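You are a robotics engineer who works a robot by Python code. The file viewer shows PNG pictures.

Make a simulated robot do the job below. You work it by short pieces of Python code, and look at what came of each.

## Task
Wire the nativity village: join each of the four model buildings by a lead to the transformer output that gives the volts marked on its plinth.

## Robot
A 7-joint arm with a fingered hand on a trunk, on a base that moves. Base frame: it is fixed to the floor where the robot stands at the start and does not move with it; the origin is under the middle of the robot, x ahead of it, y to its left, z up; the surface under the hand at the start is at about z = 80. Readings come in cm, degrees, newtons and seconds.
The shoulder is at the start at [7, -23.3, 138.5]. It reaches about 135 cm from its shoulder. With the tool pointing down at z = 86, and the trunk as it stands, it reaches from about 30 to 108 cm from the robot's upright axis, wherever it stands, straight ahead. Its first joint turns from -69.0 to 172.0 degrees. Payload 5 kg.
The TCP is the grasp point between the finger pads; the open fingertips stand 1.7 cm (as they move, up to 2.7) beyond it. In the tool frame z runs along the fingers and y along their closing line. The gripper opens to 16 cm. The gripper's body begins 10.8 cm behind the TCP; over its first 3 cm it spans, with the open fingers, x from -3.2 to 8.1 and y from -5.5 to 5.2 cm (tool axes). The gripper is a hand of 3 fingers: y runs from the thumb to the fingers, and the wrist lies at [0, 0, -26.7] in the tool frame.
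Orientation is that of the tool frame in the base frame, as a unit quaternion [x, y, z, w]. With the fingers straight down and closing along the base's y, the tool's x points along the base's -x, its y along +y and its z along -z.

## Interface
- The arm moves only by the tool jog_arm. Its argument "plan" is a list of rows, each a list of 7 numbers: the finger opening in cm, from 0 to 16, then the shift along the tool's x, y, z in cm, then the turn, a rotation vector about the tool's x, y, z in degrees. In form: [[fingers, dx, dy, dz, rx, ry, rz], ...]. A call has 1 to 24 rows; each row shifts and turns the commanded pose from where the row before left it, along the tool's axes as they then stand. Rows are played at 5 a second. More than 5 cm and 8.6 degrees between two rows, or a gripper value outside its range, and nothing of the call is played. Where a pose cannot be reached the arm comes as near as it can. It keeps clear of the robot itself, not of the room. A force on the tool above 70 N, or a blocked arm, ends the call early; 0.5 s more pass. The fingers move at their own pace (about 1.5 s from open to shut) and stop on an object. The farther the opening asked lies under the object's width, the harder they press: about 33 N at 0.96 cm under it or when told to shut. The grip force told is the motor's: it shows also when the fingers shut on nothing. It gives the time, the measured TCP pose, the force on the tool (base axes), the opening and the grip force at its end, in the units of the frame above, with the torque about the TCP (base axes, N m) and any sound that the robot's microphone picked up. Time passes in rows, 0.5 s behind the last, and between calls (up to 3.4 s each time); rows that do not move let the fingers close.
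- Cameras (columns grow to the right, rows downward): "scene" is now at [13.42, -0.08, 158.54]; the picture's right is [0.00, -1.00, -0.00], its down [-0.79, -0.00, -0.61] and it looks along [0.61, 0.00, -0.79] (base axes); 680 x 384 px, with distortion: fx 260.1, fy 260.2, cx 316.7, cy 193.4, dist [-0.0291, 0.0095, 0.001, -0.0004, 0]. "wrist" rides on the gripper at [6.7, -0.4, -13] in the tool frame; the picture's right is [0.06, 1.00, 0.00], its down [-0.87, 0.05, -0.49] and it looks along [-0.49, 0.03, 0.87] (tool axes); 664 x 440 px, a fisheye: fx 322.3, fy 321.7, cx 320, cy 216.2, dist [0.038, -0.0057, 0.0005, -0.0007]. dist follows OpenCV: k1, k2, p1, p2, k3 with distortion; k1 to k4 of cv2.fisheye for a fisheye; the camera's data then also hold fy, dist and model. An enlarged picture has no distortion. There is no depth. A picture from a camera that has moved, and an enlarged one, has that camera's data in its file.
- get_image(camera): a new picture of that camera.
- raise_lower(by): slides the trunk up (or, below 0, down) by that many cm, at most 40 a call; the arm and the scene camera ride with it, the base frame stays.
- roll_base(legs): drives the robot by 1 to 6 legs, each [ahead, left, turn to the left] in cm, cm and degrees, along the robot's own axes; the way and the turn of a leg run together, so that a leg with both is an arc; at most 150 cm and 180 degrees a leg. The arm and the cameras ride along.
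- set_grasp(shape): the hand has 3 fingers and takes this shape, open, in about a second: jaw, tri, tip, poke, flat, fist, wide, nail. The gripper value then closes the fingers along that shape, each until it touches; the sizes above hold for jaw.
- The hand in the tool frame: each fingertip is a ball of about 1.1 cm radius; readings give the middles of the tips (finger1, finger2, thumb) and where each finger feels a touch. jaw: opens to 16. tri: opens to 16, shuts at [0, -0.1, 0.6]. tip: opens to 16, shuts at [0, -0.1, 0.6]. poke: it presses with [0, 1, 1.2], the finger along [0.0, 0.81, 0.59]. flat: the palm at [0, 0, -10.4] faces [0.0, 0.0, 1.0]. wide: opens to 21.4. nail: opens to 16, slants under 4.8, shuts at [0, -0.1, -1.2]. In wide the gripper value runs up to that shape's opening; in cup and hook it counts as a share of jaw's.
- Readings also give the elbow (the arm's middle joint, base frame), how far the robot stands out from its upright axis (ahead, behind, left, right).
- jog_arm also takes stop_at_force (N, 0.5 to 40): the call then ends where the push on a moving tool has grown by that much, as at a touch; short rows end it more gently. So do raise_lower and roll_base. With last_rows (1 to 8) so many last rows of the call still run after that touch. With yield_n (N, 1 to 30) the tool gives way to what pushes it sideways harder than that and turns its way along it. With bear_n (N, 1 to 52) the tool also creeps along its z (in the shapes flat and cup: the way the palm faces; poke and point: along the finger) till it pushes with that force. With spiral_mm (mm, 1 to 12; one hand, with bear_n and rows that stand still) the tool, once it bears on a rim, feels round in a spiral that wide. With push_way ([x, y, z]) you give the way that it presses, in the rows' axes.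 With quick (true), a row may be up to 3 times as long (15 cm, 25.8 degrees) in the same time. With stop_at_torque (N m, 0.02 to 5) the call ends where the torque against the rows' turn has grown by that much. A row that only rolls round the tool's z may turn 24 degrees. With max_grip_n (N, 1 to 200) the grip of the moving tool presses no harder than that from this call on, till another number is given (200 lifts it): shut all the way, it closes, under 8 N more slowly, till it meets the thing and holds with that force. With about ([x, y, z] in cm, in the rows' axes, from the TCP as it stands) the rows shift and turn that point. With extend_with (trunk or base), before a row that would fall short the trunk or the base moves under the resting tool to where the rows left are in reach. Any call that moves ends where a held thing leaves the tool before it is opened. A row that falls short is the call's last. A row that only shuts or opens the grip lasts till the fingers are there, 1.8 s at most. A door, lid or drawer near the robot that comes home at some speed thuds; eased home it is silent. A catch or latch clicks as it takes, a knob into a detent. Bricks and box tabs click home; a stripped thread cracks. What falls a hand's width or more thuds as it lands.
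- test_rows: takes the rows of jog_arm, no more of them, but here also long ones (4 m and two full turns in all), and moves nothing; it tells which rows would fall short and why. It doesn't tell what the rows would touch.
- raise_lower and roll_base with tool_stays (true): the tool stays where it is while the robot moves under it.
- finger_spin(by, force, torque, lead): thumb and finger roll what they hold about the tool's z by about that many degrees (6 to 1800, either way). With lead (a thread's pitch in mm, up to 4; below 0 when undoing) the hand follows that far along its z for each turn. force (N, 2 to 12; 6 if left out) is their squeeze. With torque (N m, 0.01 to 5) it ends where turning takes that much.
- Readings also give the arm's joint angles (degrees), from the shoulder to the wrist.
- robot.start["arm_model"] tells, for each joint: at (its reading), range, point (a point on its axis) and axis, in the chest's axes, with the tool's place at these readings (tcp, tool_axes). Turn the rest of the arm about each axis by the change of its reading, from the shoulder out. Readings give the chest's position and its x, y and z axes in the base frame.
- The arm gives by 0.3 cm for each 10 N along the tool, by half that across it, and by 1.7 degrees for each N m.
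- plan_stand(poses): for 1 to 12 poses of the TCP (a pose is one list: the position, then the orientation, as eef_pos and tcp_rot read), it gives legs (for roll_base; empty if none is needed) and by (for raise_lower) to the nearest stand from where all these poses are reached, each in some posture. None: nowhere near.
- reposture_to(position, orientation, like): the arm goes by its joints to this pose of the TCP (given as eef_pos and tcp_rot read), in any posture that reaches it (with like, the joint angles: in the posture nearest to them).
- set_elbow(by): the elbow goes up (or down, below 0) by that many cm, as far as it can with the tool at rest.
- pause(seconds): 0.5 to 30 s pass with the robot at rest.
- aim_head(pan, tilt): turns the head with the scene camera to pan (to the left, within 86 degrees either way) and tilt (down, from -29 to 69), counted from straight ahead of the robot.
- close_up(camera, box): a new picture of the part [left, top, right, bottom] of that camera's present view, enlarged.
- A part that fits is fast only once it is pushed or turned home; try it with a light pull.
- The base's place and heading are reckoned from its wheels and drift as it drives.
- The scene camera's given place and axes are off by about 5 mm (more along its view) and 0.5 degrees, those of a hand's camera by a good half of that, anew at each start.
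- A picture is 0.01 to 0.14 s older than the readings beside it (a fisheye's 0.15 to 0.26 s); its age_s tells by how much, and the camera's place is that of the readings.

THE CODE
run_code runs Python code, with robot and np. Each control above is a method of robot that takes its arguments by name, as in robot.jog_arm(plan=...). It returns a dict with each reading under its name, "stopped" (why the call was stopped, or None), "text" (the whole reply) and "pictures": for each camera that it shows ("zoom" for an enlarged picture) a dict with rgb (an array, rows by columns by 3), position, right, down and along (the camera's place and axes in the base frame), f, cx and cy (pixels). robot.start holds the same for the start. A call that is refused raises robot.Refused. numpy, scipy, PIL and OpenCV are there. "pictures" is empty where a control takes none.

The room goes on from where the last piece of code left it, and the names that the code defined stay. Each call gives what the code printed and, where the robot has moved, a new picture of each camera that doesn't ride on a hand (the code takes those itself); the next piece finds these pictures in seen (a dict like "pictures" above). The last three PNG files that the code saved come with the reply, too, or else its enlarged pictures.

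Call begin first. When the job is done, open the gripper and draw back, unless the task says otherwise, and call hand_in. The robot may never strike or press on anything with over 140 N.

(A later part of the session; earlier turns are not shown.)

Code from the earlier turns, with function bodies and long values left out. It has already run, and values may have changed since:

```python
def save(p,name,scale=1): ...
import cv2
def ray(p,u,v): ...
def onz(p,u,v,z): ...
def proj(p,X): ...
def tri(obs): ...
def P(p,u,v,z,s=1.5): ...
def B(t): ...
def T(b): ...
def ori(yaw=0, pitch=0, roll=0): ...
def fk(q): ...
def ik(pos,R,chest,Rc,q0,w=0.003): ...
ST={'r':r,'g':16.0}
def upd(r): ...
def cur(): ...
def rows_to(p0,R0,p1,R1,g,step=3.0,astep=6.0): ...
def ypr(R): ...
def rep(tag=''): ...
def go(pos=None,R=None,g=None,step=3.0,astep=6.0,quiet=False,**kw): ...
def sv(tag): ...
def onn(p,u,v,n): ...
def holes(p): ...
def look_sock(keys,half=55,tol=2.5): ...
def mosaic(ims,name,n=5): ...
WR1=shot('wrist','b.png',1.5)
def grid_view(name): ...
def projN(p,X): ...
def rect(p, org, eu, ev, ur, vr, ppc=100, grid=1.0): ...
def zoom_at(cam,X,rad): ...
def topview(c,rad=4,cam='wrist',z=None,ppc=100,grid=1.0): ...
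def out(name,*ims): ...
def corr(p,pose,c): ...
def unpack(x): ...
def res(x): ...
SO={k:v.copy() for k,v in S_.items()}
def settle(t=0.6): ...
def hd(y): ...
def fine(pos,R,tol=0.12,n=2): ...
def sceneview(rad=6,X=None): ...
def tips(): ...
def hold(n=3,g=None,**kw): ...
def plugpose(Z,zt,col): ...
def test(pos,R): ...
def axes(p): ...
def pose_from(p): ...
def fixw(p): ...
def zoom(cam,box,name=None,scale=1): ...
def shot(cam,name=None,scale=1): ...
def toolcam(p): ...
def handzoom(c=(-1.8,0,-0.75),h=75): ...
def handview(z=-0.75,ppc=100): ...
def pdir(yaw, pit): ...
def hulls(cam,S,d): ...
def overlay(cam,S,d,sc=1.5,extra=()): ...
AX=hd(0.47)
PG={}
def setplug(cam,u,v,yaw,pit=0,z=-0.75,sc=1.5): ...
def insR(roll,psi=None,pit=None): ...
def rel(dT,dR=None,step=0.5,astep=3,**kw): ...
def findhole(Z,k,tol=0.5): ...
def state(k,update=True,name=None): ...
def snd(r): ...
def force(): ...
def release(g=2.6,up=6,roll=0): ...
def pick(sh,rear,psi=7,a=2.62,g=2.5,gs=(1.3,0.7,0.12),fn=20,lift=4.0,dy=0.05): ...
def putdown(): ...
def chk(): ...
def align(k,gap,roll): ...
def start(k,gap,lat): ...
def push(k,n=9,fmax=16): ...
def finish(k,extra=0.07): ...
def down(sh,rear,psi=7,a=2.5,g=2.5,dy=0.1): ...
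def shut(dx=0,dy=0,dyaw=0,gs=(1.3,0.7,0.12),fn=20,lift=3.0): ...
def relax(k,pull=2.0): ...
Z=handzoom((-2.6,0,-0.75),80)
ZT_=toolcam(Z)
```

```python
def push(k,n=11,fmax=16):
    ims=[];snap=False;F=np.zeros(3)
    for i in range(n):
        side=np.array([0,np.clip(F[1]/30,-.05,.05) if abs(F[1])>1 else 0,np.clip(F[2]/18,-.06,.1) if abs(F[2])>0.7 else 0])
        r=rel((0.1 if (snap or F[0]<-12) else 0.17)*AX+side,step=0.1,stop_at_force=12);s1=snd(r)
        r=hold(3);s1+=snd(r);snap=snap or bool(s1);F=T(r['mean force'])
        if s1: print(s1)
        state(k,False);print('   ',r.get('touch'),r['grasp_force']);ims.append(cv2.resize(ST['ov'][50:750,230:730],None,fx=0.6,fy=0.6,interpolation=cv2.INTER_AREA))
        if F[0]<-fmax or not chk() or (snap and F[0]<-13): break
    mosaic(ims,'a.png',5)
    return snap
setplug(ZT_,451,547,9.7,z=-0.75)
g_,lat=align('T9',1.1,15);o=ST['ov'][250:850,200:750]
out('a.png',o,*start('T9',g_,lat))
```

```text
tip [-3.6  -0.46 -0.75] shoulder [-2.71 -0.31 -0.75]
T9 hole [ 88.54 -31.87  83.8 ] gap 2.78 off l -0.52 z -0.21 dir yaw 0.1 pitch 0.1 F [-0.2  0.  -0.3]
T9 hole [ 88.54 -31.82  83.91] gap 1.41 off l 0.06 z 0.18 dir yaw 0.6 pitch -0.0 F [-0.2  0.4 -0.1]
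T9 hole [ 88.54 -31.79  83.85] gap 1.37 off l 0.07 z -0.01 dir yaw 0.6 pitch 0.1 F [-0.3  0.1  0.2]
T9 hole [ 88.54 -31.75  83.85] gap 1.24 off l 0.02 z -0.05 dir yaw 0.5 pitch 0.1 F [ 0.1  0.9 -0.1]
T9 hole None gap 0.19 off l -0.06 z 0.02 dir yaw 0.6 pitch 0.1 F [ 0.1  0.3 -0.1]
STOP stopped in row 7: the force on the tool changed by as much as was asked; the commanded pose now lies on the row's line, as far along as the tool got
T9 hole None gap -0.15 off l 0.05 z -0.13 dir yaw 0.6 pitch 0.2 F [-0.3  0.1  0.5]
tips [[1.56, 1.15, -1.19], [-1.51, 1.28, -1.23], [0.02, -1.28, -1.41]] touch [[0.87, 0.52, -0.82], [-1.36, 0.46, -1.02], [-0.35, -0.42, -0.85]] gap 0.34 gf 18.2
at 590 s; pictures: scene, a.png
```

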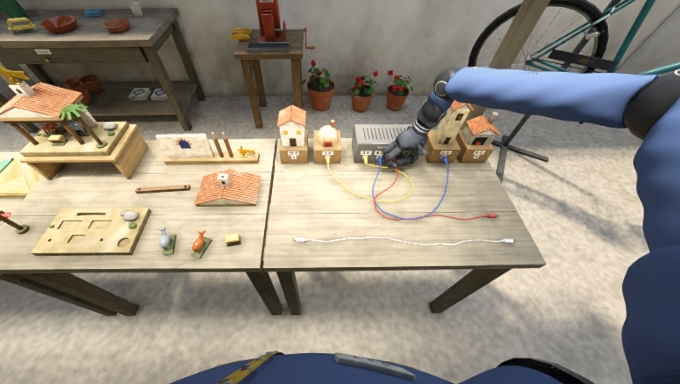

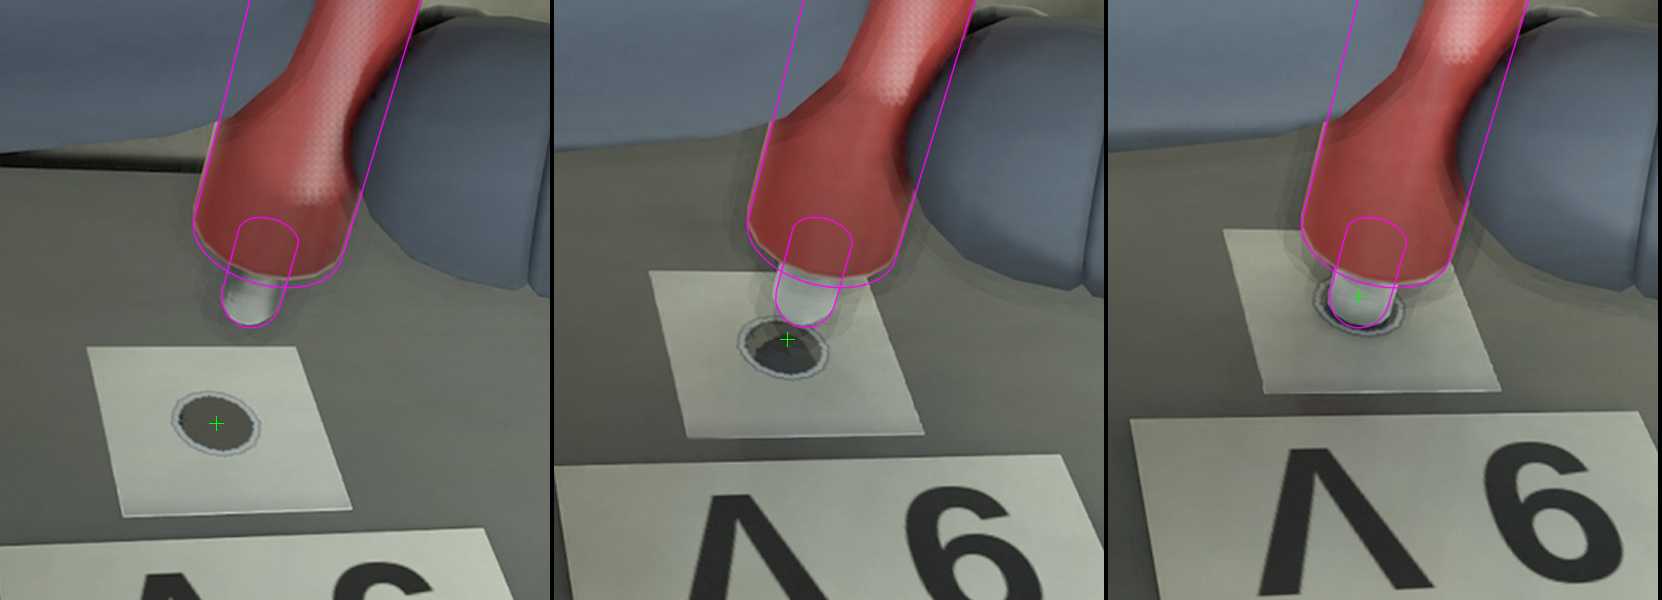

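```python
print(push('T9'))
```

```text
T9 hole None gap -0.23 off l 0.19 z -0.01 dir yaw 0.6 pitch 0.2 F [-3.2 -0.1  0.9]
    [[1.04, 0.48, -0.76], [-1.44, 0.5, -0.99], [-0.36, -0.36, -0.93]] 20.2
T9 hole None gap -0.37 off l 0.09 z 0.02 dir yaw 0.6 pitch 0.1 F [-4.7 -0.3  0.5]
    [[1.03, 0.47, -0.85], [-1.4, 0.51, -1.04], [-0.35, -0.4, -0.92]] 19.9
T9 hole None gap -0.42 off l 0.21 z 0.06 dir yaw 0.5 pitch 0.1 F [-6.3 -0.8  0.8]
    [[1.09, 0.52, -0.84], [-1.47, 0.48, -1.02], [-0.19, -0.4, -0.82]] 19.9
T9 hole None gap -0.54 off l 0.08 z -0.05 dir yaw 0.5 pitch 0.0 F [-9.4 -1.4  0.2]
    [[0.97, 0.58, -0.86], [-1.41, 0.51, -0.94], [-0.31, -0.44, -0.77]] 19.9
T9 hole None gap -0.64 off l 0.07 z 0.06 dir yaw 0.5 pitch 0.0 F [-11.6  -0.8   1. ]
    [[1.0, 0.59, -0.78], [-1.43, 0.57, -1.01], [-0.34, -0.34, -0.83]] 19.6
['heard: snap']
T9 hole None gap -0.77 off l 0.19 z -0.02 dir yaw 0.6 pitch -0.0 F [-8.6 -0.2  0.3]
    [[1.0, 0.62, -0.78], [-1.41, 0.5, -0.98], [-0.23, -0.41, -0.82]] 20.1
T9 hole None gap -0.86 off l 0.05 z 0.00 dir yaw 0.6 pitch -0.1 F [-9.1 -0.6  0.9]
    [[1.03, 0.6, -0.82], [-1.41, 0.51, -0.95], [-0.33, -0.4, -0.78]] 19.9
T9 hole None gap -0.87 off l 0.05 z -0.04 dir yaw 0.6 pitch -0.2 F [-9.5 -1.2 -0. ]
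    [[1.04, 0.72, -0.75], [-1.44, 0.51, -0.9], [-0.31, -0.44, -0.8]] 19.7
T9 hole None gap -0.97 off l 0.06 z -0.33 dir yaw 0.7 pitch -0.2 F [-12.2  -1.3  -0.9]
    [[1.06, 0.63, -0.86], [-1.43, 0.53, -0.91], [-0.36, -0.39, -0.78]] 20.5
T9 hole None gap -1.00 off l 0.08 z -0.30 dir yaw 0.7 pitch -0.1 F [-16.9  -0.    2.9]
    [[0.98, 0.59, -0.92], [-1.43, 0.56, -0.92], [-0.27, -0.43, -0.78]] 20.6
True
at 604 s; pictures: scene, a.png
```

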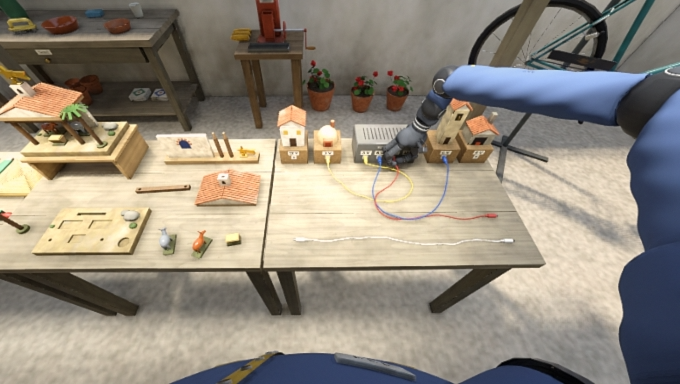

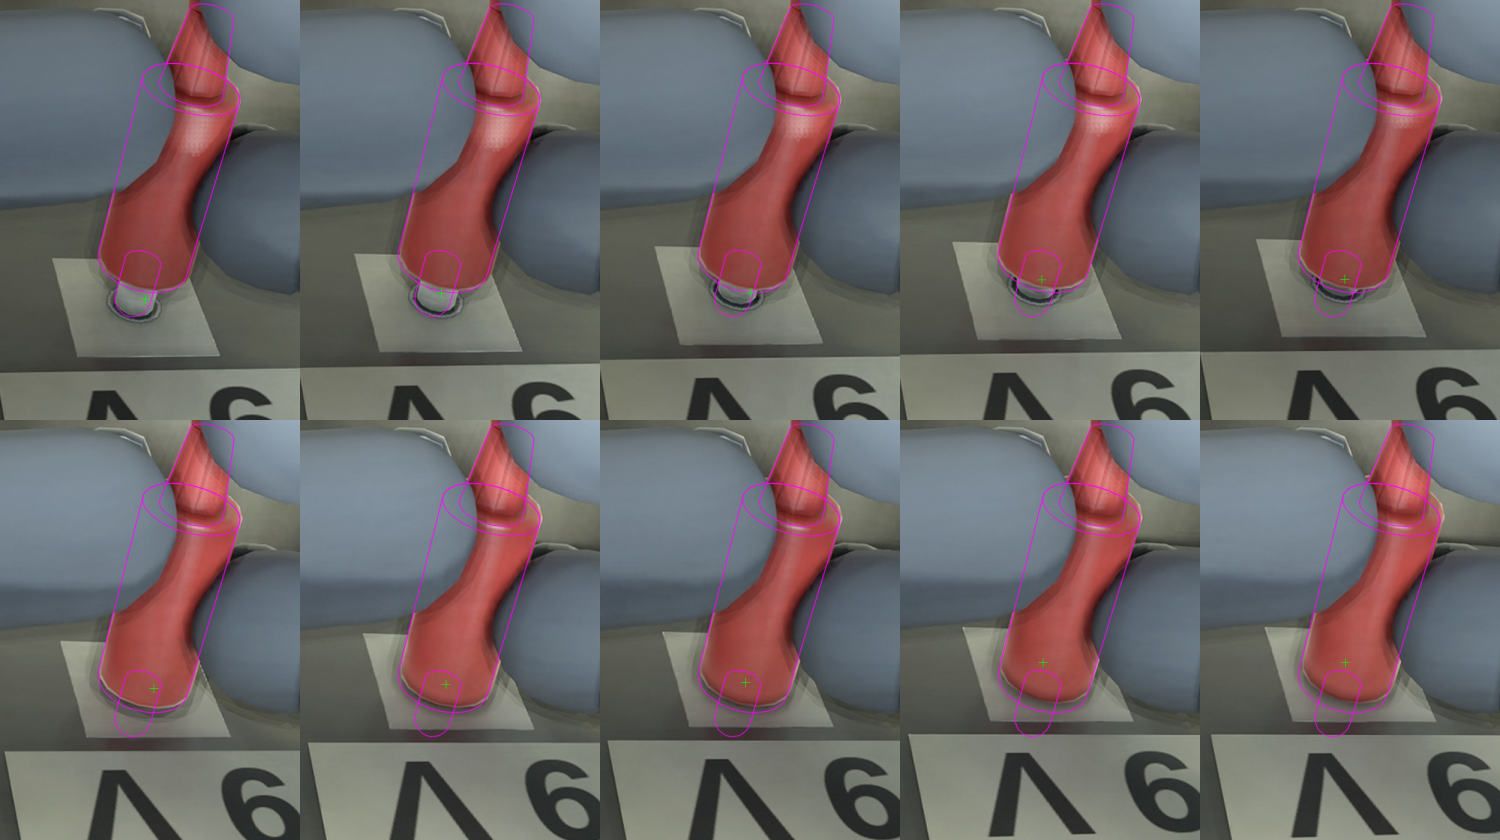

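```python
finish('T9',0.02)
go((72,-48,93),ori(-30),g=3.5,quiet=True)
go((63,-62,89),ori(-85),quiet=True)
go((62.5,-62.3,85.5),ori(-85));settle()
out('a.png',topview((62,-63),rad=4))
```

```text
seat [-17.04   0.2    2.65]
T9 hole None gap -0.75 off l 0.21 z -0.19 dir yaw 0.7 pitch -0.1 F [2.6 0.3 0. ]
pull [2.64 0.33 0.  ]
rest [ 1.04 -0.09 -0.72]
open F [-0.37  0.07  0.01]
tips [[1.53, 2.44, -1.09], [-1.45, 2.36, -1.21], [0.06, -2.55, -1.32]] touch None gap 2.55 gf 0.1
 t 622.2 pos [ 81.99 -32.47  89.17] ypr [10.6  2.4 15.1] F [ 0.5  0.1 -0. ] gap 2.55 gf 0.0 q [88, 48, -106, 88, -63, 11, 30] 
 t 627.6 pos [ 62.37 -62.21  85.25] ypr [-85.1   0.1  -0.5] F [-0.  -0.3 -0.3] gap 3.22 gf 0.0 q [82, 73, -104, 99, -69, -6, 109]
at 628 s; pictures: scene, b.png, a.png
```

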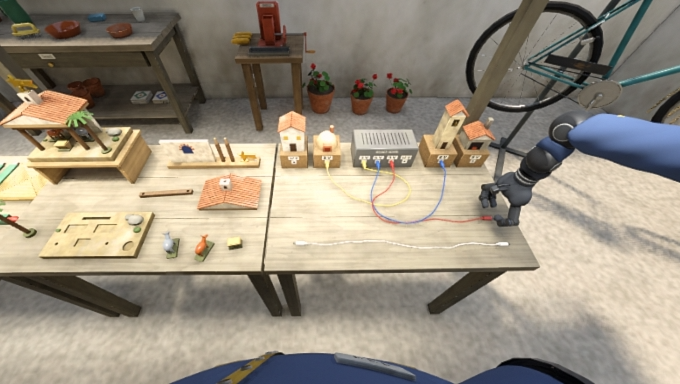

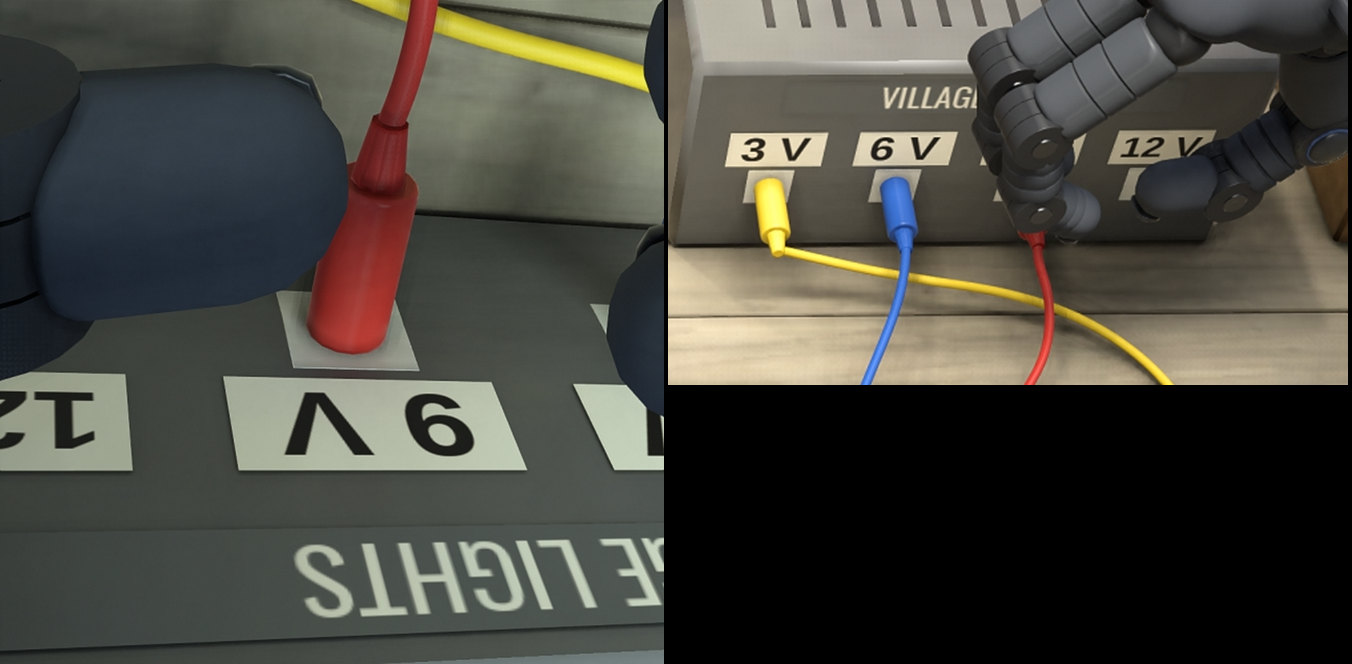

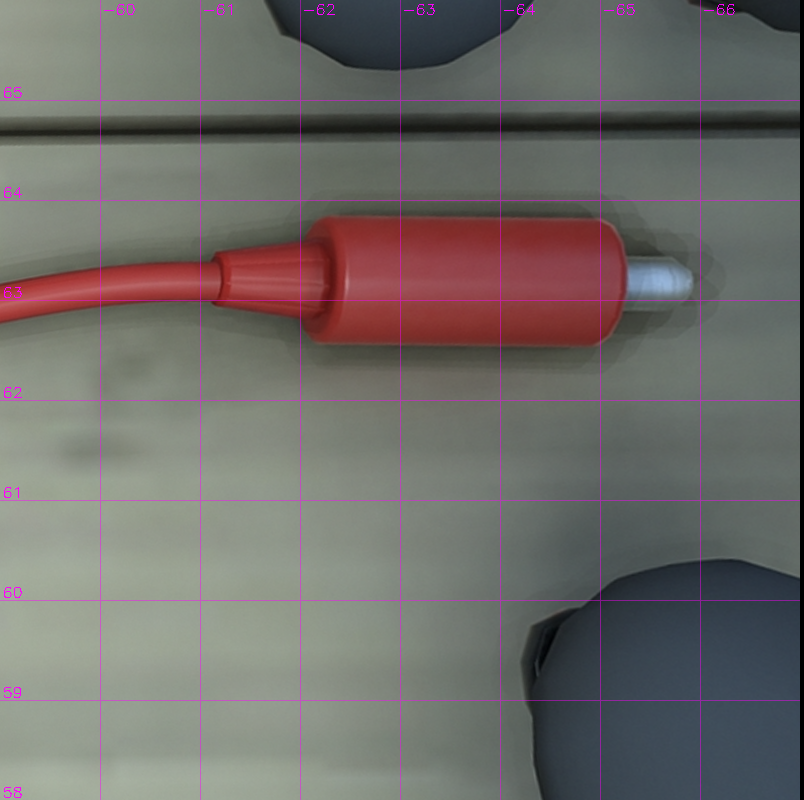

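```python
out('a.png',down((63.17,-65.0),(63.2,-62.24)))
```

```text
plug yaw -90.62275568720635 len 2.7601630386627507
STOP stopped in row 8: the force on the tool changed by as much as was asked; the commanded pose now lies on the row's line, as far along as the tool got
down t 635.6 pos [ 63.24 -62.36  79.78] ypr [-83.8  -0.1  -0.1] F [-0.2 -0.   0.2] gap 2.49 gf 0.1 q [77, 71, -103, 95, -65, -7, 106] 
tips [[1.5, 2.27, -1.19], [-1.54, 2.31, -1.21], [-0.03, -2.41, -1.22]] touch None gap 2.49 gf 0.1
at 636 s; pictures: scene, a.png
```

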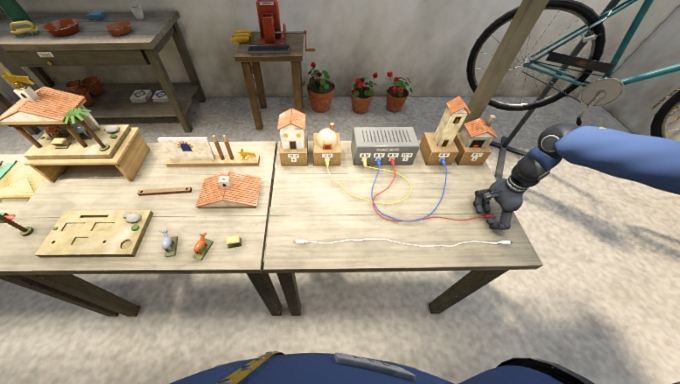

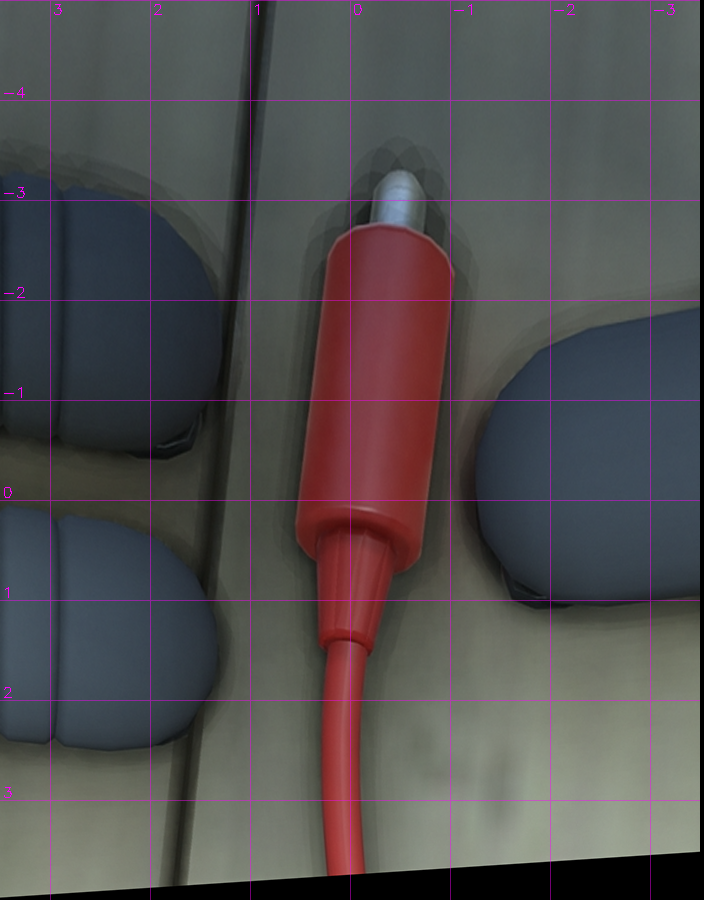

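```python
out('a.png',*shut(dx=0.22,dy=-0.1))
```

```text
STOP stopped in row 3: the force on the tool changed by as much as was asked; the commanded pose now lies on the row's line, as far along as the tool got
shut t 642.7 pos [ 63.13 -62.1   79.84] ypr [-83.7  -0.1   0.1] F [0.4 0.5 3.2] gap 0.45 gf 20.5 q [77, 71, -103, 95, -65, -7, 106] 
tips [[1.41, 1.18, -1.31], [-1.47, 1.2, -1.2], [0.03, -1.25, -1.44]] touch [[1.07, 0.48, -0.94], [-1.4, 0.51, -1.01], [-0.07, -0.49, -1.09]] gap 0.45 gf 20.5
up t 645.3 pos [ 63.14 -62.39  82.81] ypr [-83.8  -0.1  -0.1] F [-0.2  0.1 -0.2] gap 0.33 gf 13.9 q [80, 73, -101, 98, -69, -6, 107] 
tips [[1.57, 1.23, -1.26], [-1.46, 1.3, -1.13], [0.03, -1.25, -1.44]] touch [[0.96, 0.49, -0.9], [-1.4, 0.43, -0.99], [-0.21, -0.57, -1.09]] gap 0.33 gf 13.9
at 645 s; pictures: scene, a.png
```

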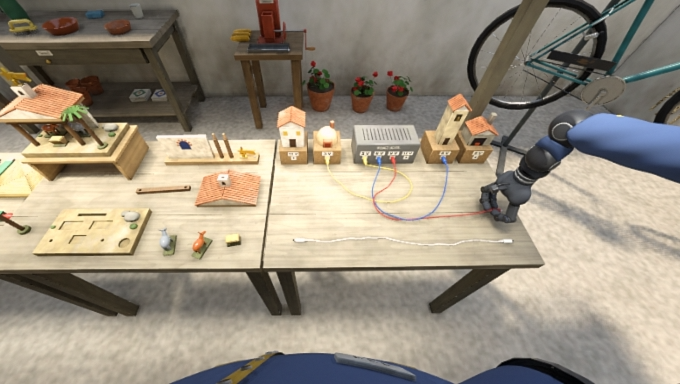

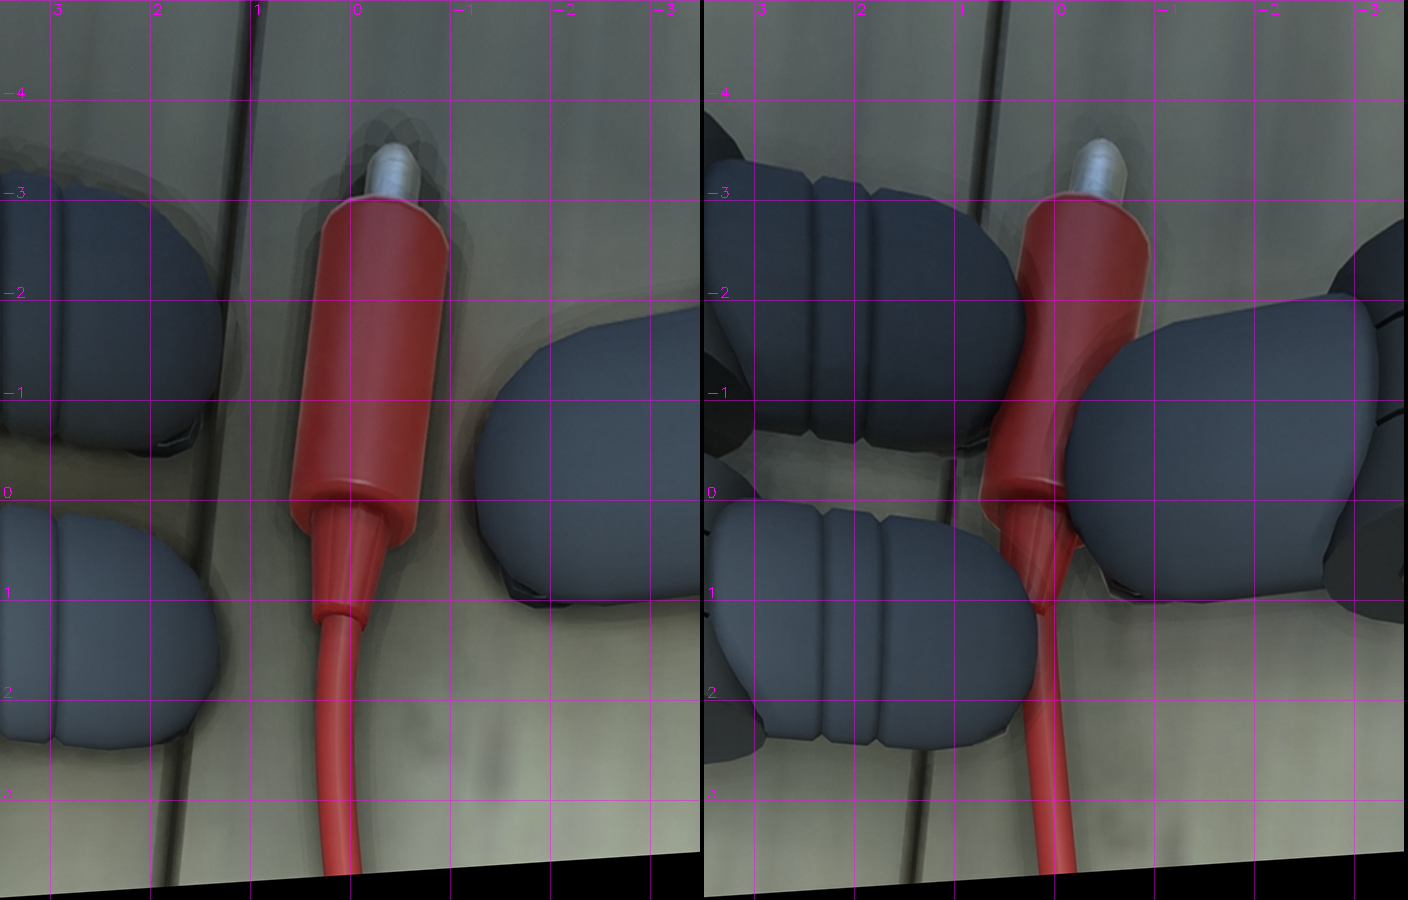

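```python
PG.update(yaw=9.5,pit=0)
def handpts(k,roll):
    R=insR(roll);S=np.array([-2.65,-0.3,-0.75]);P=B(SO[k])-R@S
    for nm,pt in dict(box=[(-4.8,y,z) for y in(-2,2) for z in(-12.5,-16)],palm=[(-3.2,y,z) for y in(-3.5,3.5) for z in(-11,-14)],knuckle=[(-2.8,6.3,-5.3),(-2.8,4.5,-10)],low=[(0,-5.5,-0.4),(0,-8.3,-5.5),(0,5.2,-0.6),(0,8,-5)]).items():
        print(nm,[T(P+R@np.array(q)).round(1).tolist() for q in pt])
handpts('B9',35)
go((66,-62,85),ori(-40),step=1.5,astep=4);print(chk())
go((72,-64,85.5),insR(5),step=1.5,astep=4);print(chk())
go((78,-65.2,85),insR(35),step=1.2,astep=4);print(chk())
go((82,-65.3,83.6),insR(35),step=0.6,astep=4,stop_at_force=4);settle();tips()
Z=handzoom((-2.6,0,-0.75),80);ZT_=toolcam(Z)
out('a.png',overlay(ZT_,np.array([-2.62,-0.32,-0.75]),pdir(9.5,0)))
out('b.png',sceneview(18,SO['B9']+[-5,0,5]))
```

```text
box [[91.3, -73.7, 92.8], [91.3, -75.7, 95.6], [90.6, -70.5, 95.0], [90.6, -72.5, 97.9]]
palm [[90.0, -74.3, 90.5], [90.0, -76.0, 93.0], [88.8, -68.7, 94.5], [88.8, -70.4, 96.9]]
knuckle [[87.9, -63.2, 91.4], [88.2, -67.3, 94.2]]
low [[87.1, -70.3, 80.4], [87.6, -75.5, 83.0], [85.3, -61.8, 86.6], [84.8, -62.0, 91.8]]
 t 647.9 pos [ 66.1  -61.89  85.01] ypr [-40.2  -0.1  -0.1] F [-0.4 -0.2 -0.5] gap 0.33 gf 14.0 q [81, 70, -101, 95, -71, -5, 64] 
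True
 t 651.0 pos [ 71.68 -63.84  85.46] ypr [10.5  0.9  4.9] F [-0.3  1.1 -0.6] gap 0.33 gf 14.0 q [84, 66, -103, 84, -69, 4, 6] 
True
 t 653.6 pos [ 78.44 -65.25  84.8 ] ypr [12.   6.5 34.4] F [0.1 0.4 0.9] gap 0.32 gf 14.0 q [80, 56, -106, 49, -72, 46, -16] 
True
 t 656.1 pos [ 81.74 -65.38  83.9 ] ypr [12.3  7.1 34.4] F [-0.  -0.1  0.6] gap 0.32 gf 14.3 q [82, 49, -114, 40, -69, 54, -17] 
tips [[1.57, 1.23, -1.26], [-1.46, 1.3, -1.13], [0.03, -1.25, -1.44]] touch [[1.06, 0.45, -0.89], [-1.44, 0.55, -0.96], [-0.18, -0.52, -0.93]] gap 0.32 gf 13.9
at 657 s; pictures: scene, a.png, b.png
```

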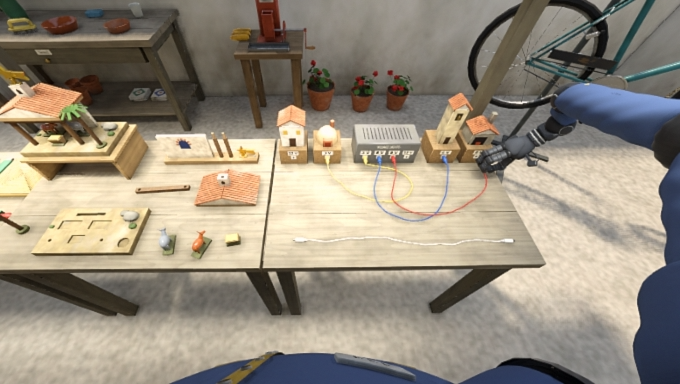

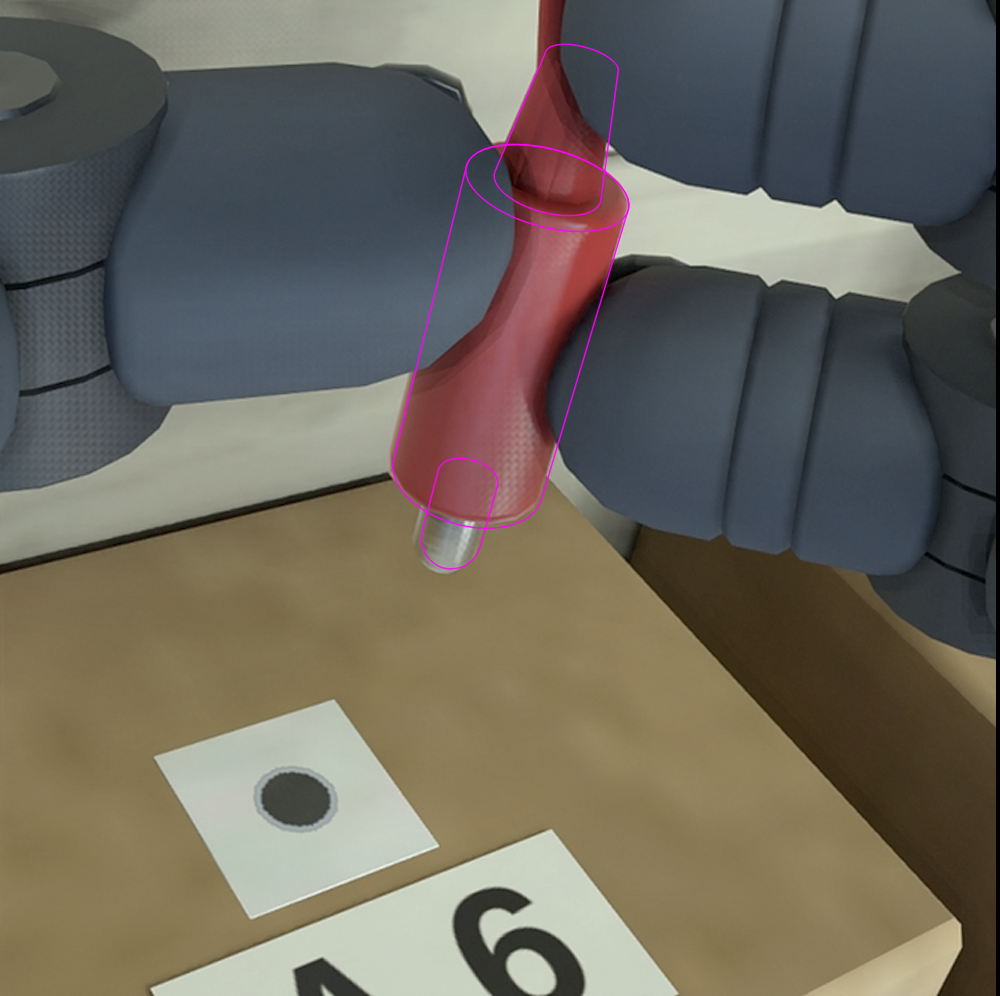

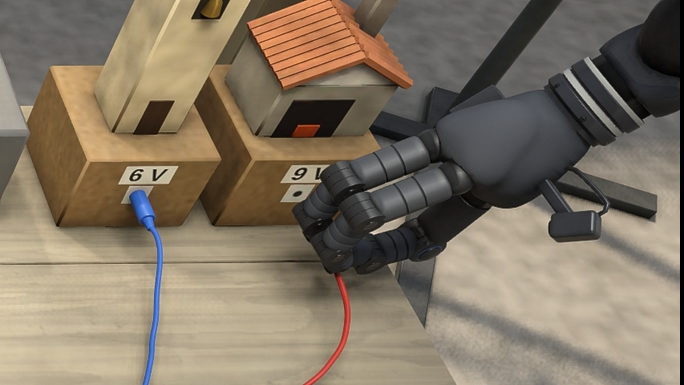

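```python
for n in (89.0,89.5): print('eave',onn(WR1,273/1.5,470/1.5,n),onn(WR1,450/1.5,485/1.5,n),'peak',onn(WR1,368/1.5,553/1.5,n))
print('wall',onn(WR1,288/1.5,472/1.5,90.5),onn(WR1,445/1.5,482/1.5,90.5))
handpts('B9',41)
print(test((86.6,-65.4,83.6),insR(41)))
print(test((86.6,-65.4,83.6),insR(35)))
Zb=zoom_at('scene',cur()[0]+cur()[1]@[-3,0,-13],8)
im=cv2.resize(np.ascontiguousarray(Zb['rgb']),None,fx=2,fy=2,interpolation=cv2.INTER_CUBIC)
P0,R0=ST['pose']
for y in(-2,2):
    for z in(-12.5,-16):
        a=proj(Zb,P0+R0@[-4.8,y,z])*2;cv2.circle(im,tuple(a.astype(int).tolist()),4,(0,255,0) if y>0 else (255,0,0),-1)
out('a.png',im)
```

```text
eave [ 89.   -70.24  94.06] [ 89.   -60.78  93.99] peak [ 89.   -64.58  97.83]
eave [ 89.5  -70.45  93.91] [ 89.5  -60.78  93.84] peak [ 89.5  -64.66  97.75]
wall [ 90.5  -69.93  93.62] [ 90.5  -61.08  93.38]
box [[91.3, -74.6, 91.9], [91.3, -76.9, 94.5], [90.6, -71.6, 94.5], [90.6, -73.9, 97.1]]
palm [[90.0, -75.0, 89.6], [90.0, -76.9, 91.9], [88.8, -69.8, 94.1], [88.8, -71.7, 96.4]]
knuckle [[87.9, -64.0, 91.6], [88.2, -68.4, 94.0]]
low [[87.1, -69.9, 80.0], [87.6, -75.3, 82.0], [85.3, -62.1, 87.1], [84.8, -62.9, 92.2]]
every row is in reach
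every row is in reach
at 657 s; pictures: scene, a.png
```

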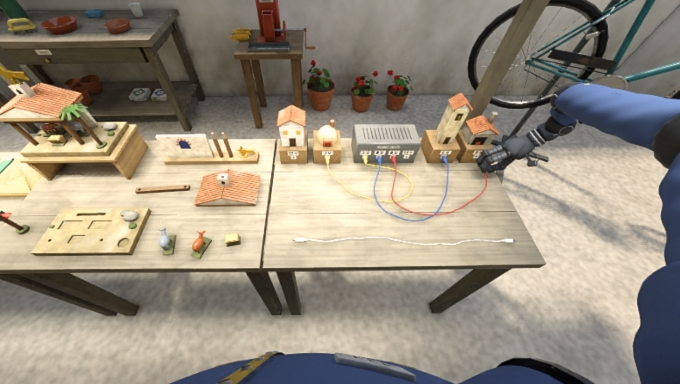

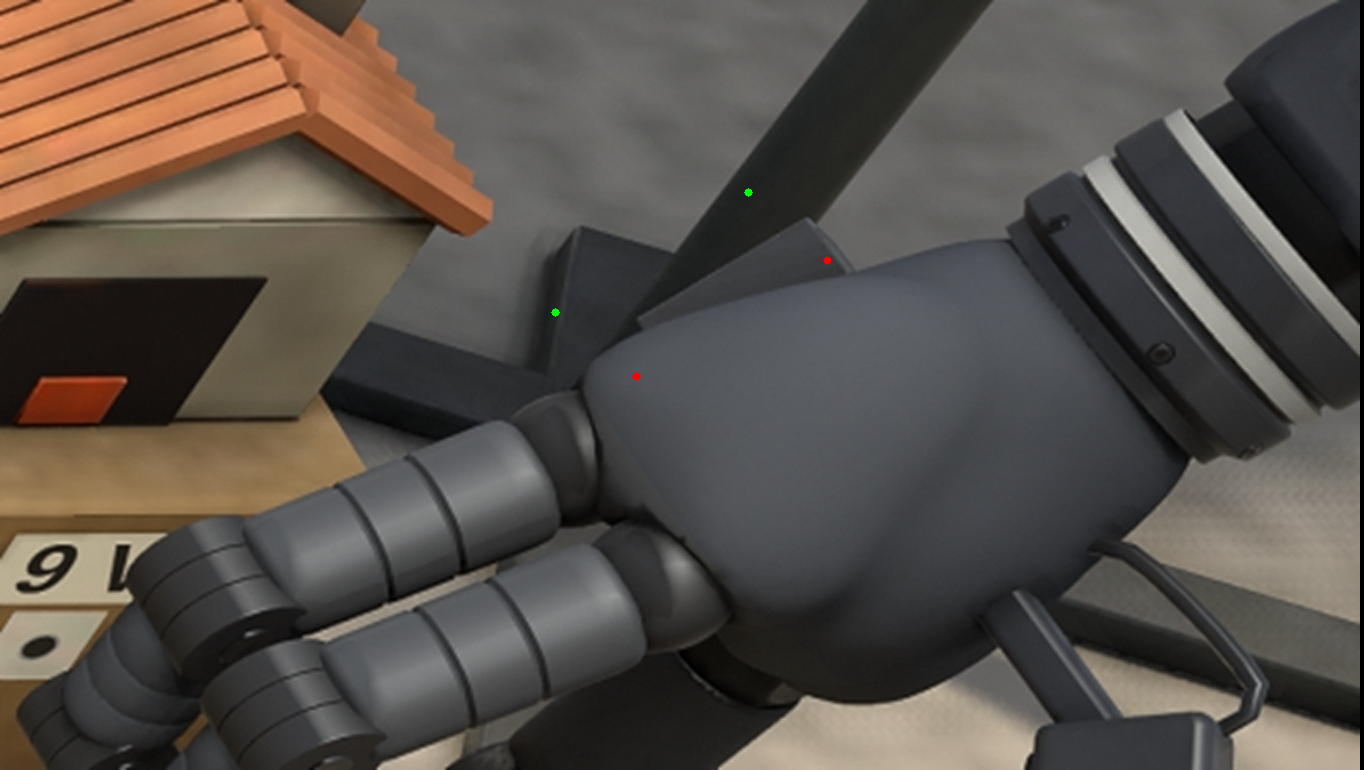

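```python
upd(robot.raise_lower(by=-6,tool_stays=True));rep();print(chk())
setplug(ZT_,446,544,10,z=-0.75)
g_,lat=align('B9',1.1,37);o=ST['ov'][250:850,200:750];rep()
out('a.png',o,*start('B9',g_,lat))
out('b.png',sceneview(14,SO['B9']+[0,-4,5]))
```

```text
t 658.3 pos [ 81.74 -65.29  83.98] ypr [12.2  7.  34.4] F [ 0.3  0.3 -0.3] gap 0.32 gf 14.2 q [86, 52, -113, 44, -73, 51, -17] 
True
tip [-3.57 -0.51 -0.75] shoulder [-2.69 -0.35 -0.75]
B9 hole [ 88.83 -66.02  83.9 ] gap 3.34 off l -0.27 z -0.69 dir yaw -0.0 pitch 0.1 F [-0.4 -0.1 -0.1]
B9 hole [ 88.83 -65.94  83.93] gap 1.57 off l -0.05 z -0.03 dir yaw 0.2 pitch -0.1 F [-0.1  0.1 -0.1]
B9 hole [ 88.83 -65.94  83.76] gap 1.37 off l 0.01 z -0.14 dir yaw 0.3 pitch -0.2 F [-0.6 -0.4 -0.1]
B9 hole [ 88.83 -66.01  84.03] gap 1.03 off l -0.17 z 0.16 dir yaw 0.4 pitch -0.1 F [-0.6 -0.3  0. ]
 t 662.8 pos [ 84.06 -65.56  83.29] ypr [12.8  7.3 36.5] F [-0.6 -0.3  0. ] gap 0.31 gf 13.9 q [87, 45, -126, 34, -70, 66, -19] 
B9 hole None gap 0.43 off l 0.14 z 0.18 dir yaw 0.4 pitch -0.2 F [0.2 0.1 0. ]
STOP stopped in row 9: the force on the tool changed by as much as was asked; the commanded pose now lies on the row's line, as far along as the tool got
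B9 hole None gap -0.18 off l -0.12 z 0.17 dir yaw 0.4 pitch -0.1 F [-0.8  0.8  0.7]
tips [[1.49, 0.91, -1.13], [-1.54, 1.27, -1.12], [-0.02, -1.32, -1.28]] touch [[1.01, 0.46, -0.58], [-1.4, 0.46, -0.89], [-0.23, -0.56, -0.68]] gap 0.15 gf 13.8
at 668 s; pictures: scene, a.png, b.png
```

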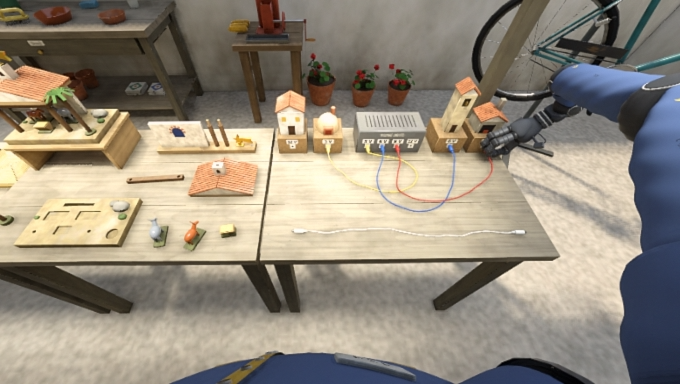

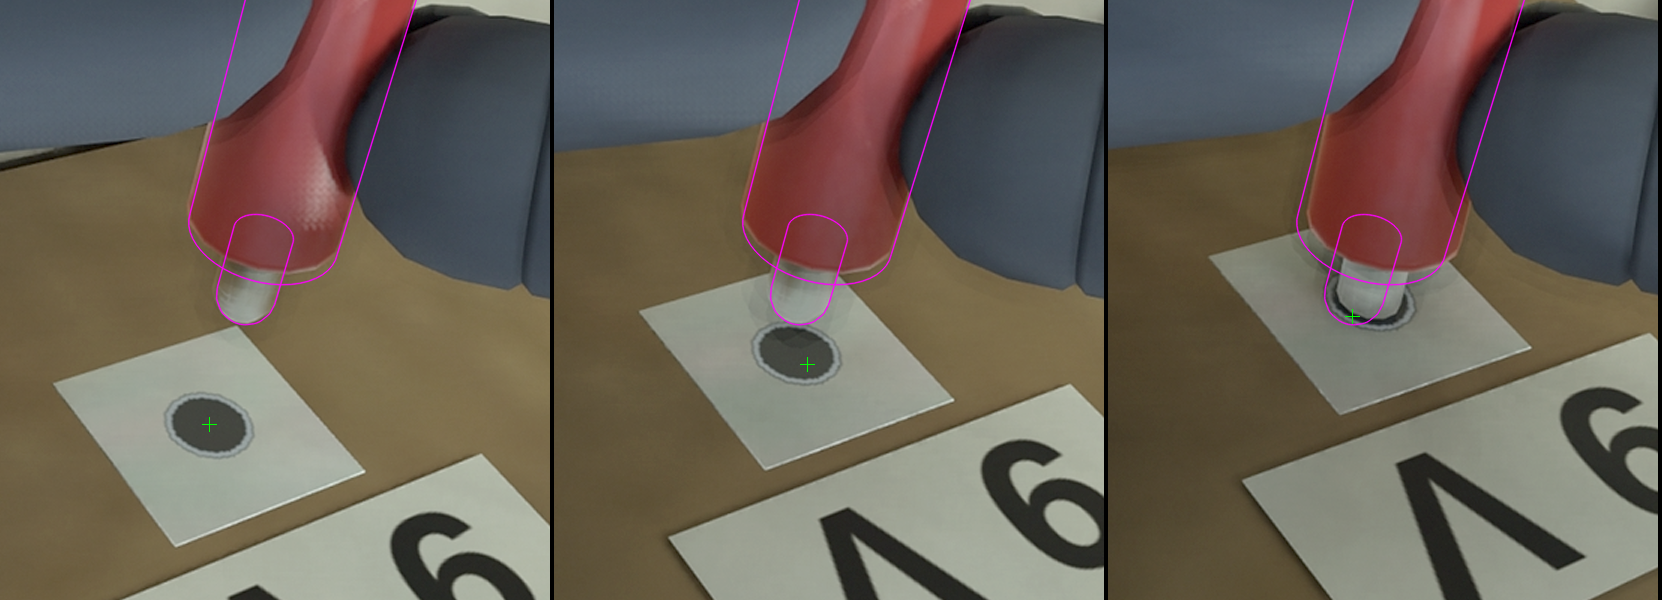

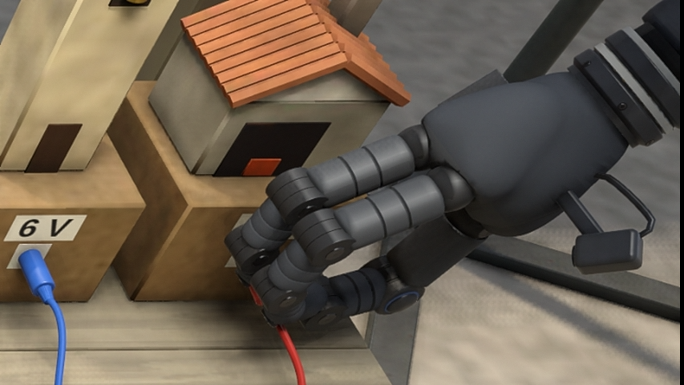

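```python
P0,R0=ST['pose']
rel(T(R0@np.array([0,0.08,-0.13]))+0.05*AX,step=0.1);print(force())
print(push('B9'))
```

```text
[-2.78  0.61 -0.84]
B9 hole None gap -0.30 off l 0.05 z 0.06 dir yaw 0.3 pitch -0.3 F [-4.9 -0.1 -1.4]
    [[0.98, 0.37, -0.56], [-1.4, 0.52, -0.82], [-0.36, -0.55, -0.52]] 19.8
B9 hole None gap -0.41 off l 0.17 z 0.12 dir yaw 0.5 pitch -0.1 F [-7.3  1.  -0.1]
    [[0.97, 0.46, -0.61], [-1.45, 0.49, -0.78], [-0.25, -0.48, -0.57]] 20.7
B9 hole None gap -0.56 off l 0.07 z 0.19 dir yaw 0.5 pitch -0.1 F [-10.7   1.4   0.9]
    [[0.93, 0.4, -0.55], [-1.4, 0.47, -0.86], [-0.3, -0.52, -0.62]] 20.0
B9 hole None gap -0.68 off l 0.07 z 0.18 dir yaw 0.3 pitch -0.3 F [-12.2   0.1   0.9]
    [[0.98, 0.44, -0.47], [-1.47, 0.49, -0.79], [-0.38, -0.45, -0.63]] 19.2
['heard: snap']
B9 hole None gap -0.74 off l 0.18 z 0.21 dir yaw 0.3 pitch -0.3 F [-10.5  -0.3  -0.3]
    [[1.0, 0.42, -0.56], [-1.41, 0.47, -0.79], [-0.43, -0.51, -0.56]] 19.4
B9 hole None gap -0.96 off l 0.11 z 0.11 dir yaw 0.2 pitch -0.4 F [-9.6 -0.5 -0. ]
    [[0.96, 0.41, -0.47], [-1.39, 0.49, -0.79], [-0.43, -0.38, -0.67]] 19.8
B9 hole None gap -0.98 off l 0.13 z 0.10 dir yaw 0.2 pitch -0.4 F [-13.1  -0.3   0.1]
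    [[1.05, 0.48, -0.52], [-1.42, 0.5, -0.85], [-0.47, -0.52, -0.63]] 20.2
True
at 679 s; pictures: scene, a.png
```

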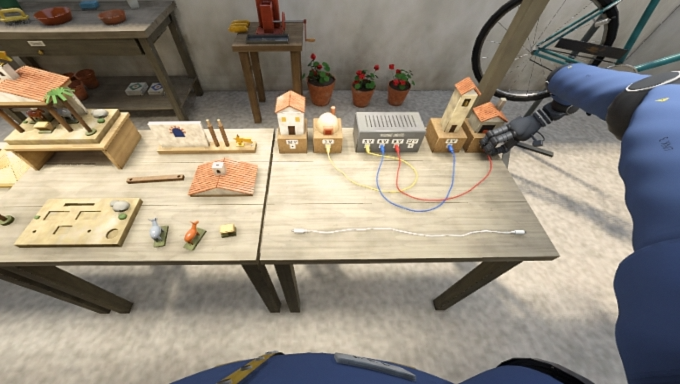

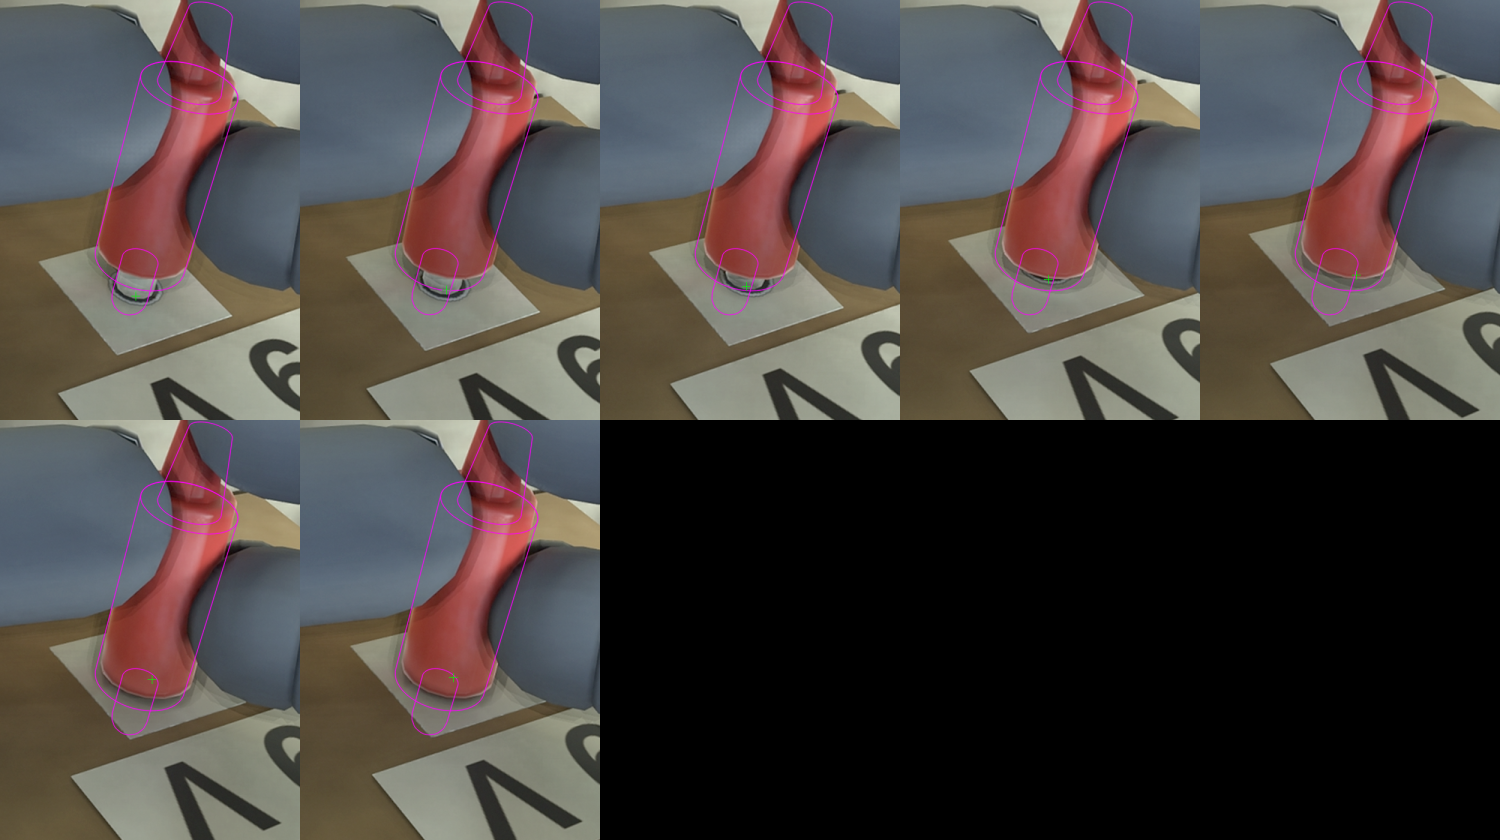

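```python
rel(0.12*AX,step=0.06,stop_at_force=8);print('seat',force())
relax('B9');release(g=2.3)
Z=zoom_at('wrist',B(SO['B9']),5)
out('b.png',np.ascontiguousarray(Z['rgb']),sceneview(9,SO['B9']))
go((72,-66,92),ori(0),g=3.5,quiet=True)
go((54,-63,90),ori(-85),quiet=True)
go((53,-63.5,85.5),ori(-85));settle()
out('a.png',topview((53,-65),rad=4))
```

```text
seat [-14.22   0.08   0.58]
B9 hole None gap -0.88 off l -0.02 z -0.02 dir yaw 0.4 pitch -0.3 F [ 2.  -1.6 -0.2]
pull [ 1.97 -1.63 -0.16]
rest [-1.48 -1.55 -0.12]
open F [ 0.08 -0.31 -0.11]
tips [[1.56, 2.21, -1.22], [-1.51, 2.14, -1.24], [-0.07, -2.35, -1.33]] touch None gap 2.3 gf 0.1
 t 692.8 pos [ 82.41 -67.21  88.96] ypr [12.7  7.4 36.4] F [0.  0.1 0.1] gap 2.3 gf 0.0 q [94, 49, -130, 42, -70, 65, -17] 
 t 700.9 pos [ 53.11 -63.59  85.37] ypr [-85.    0.1  -0.1] F [ 1.2 -0.8 -0.9] gap 3.31 gf 0.1 q [98, 84, -113, 112, -76, -5, 111]
at 702 s; pictures: scene, b.png, a.png
```

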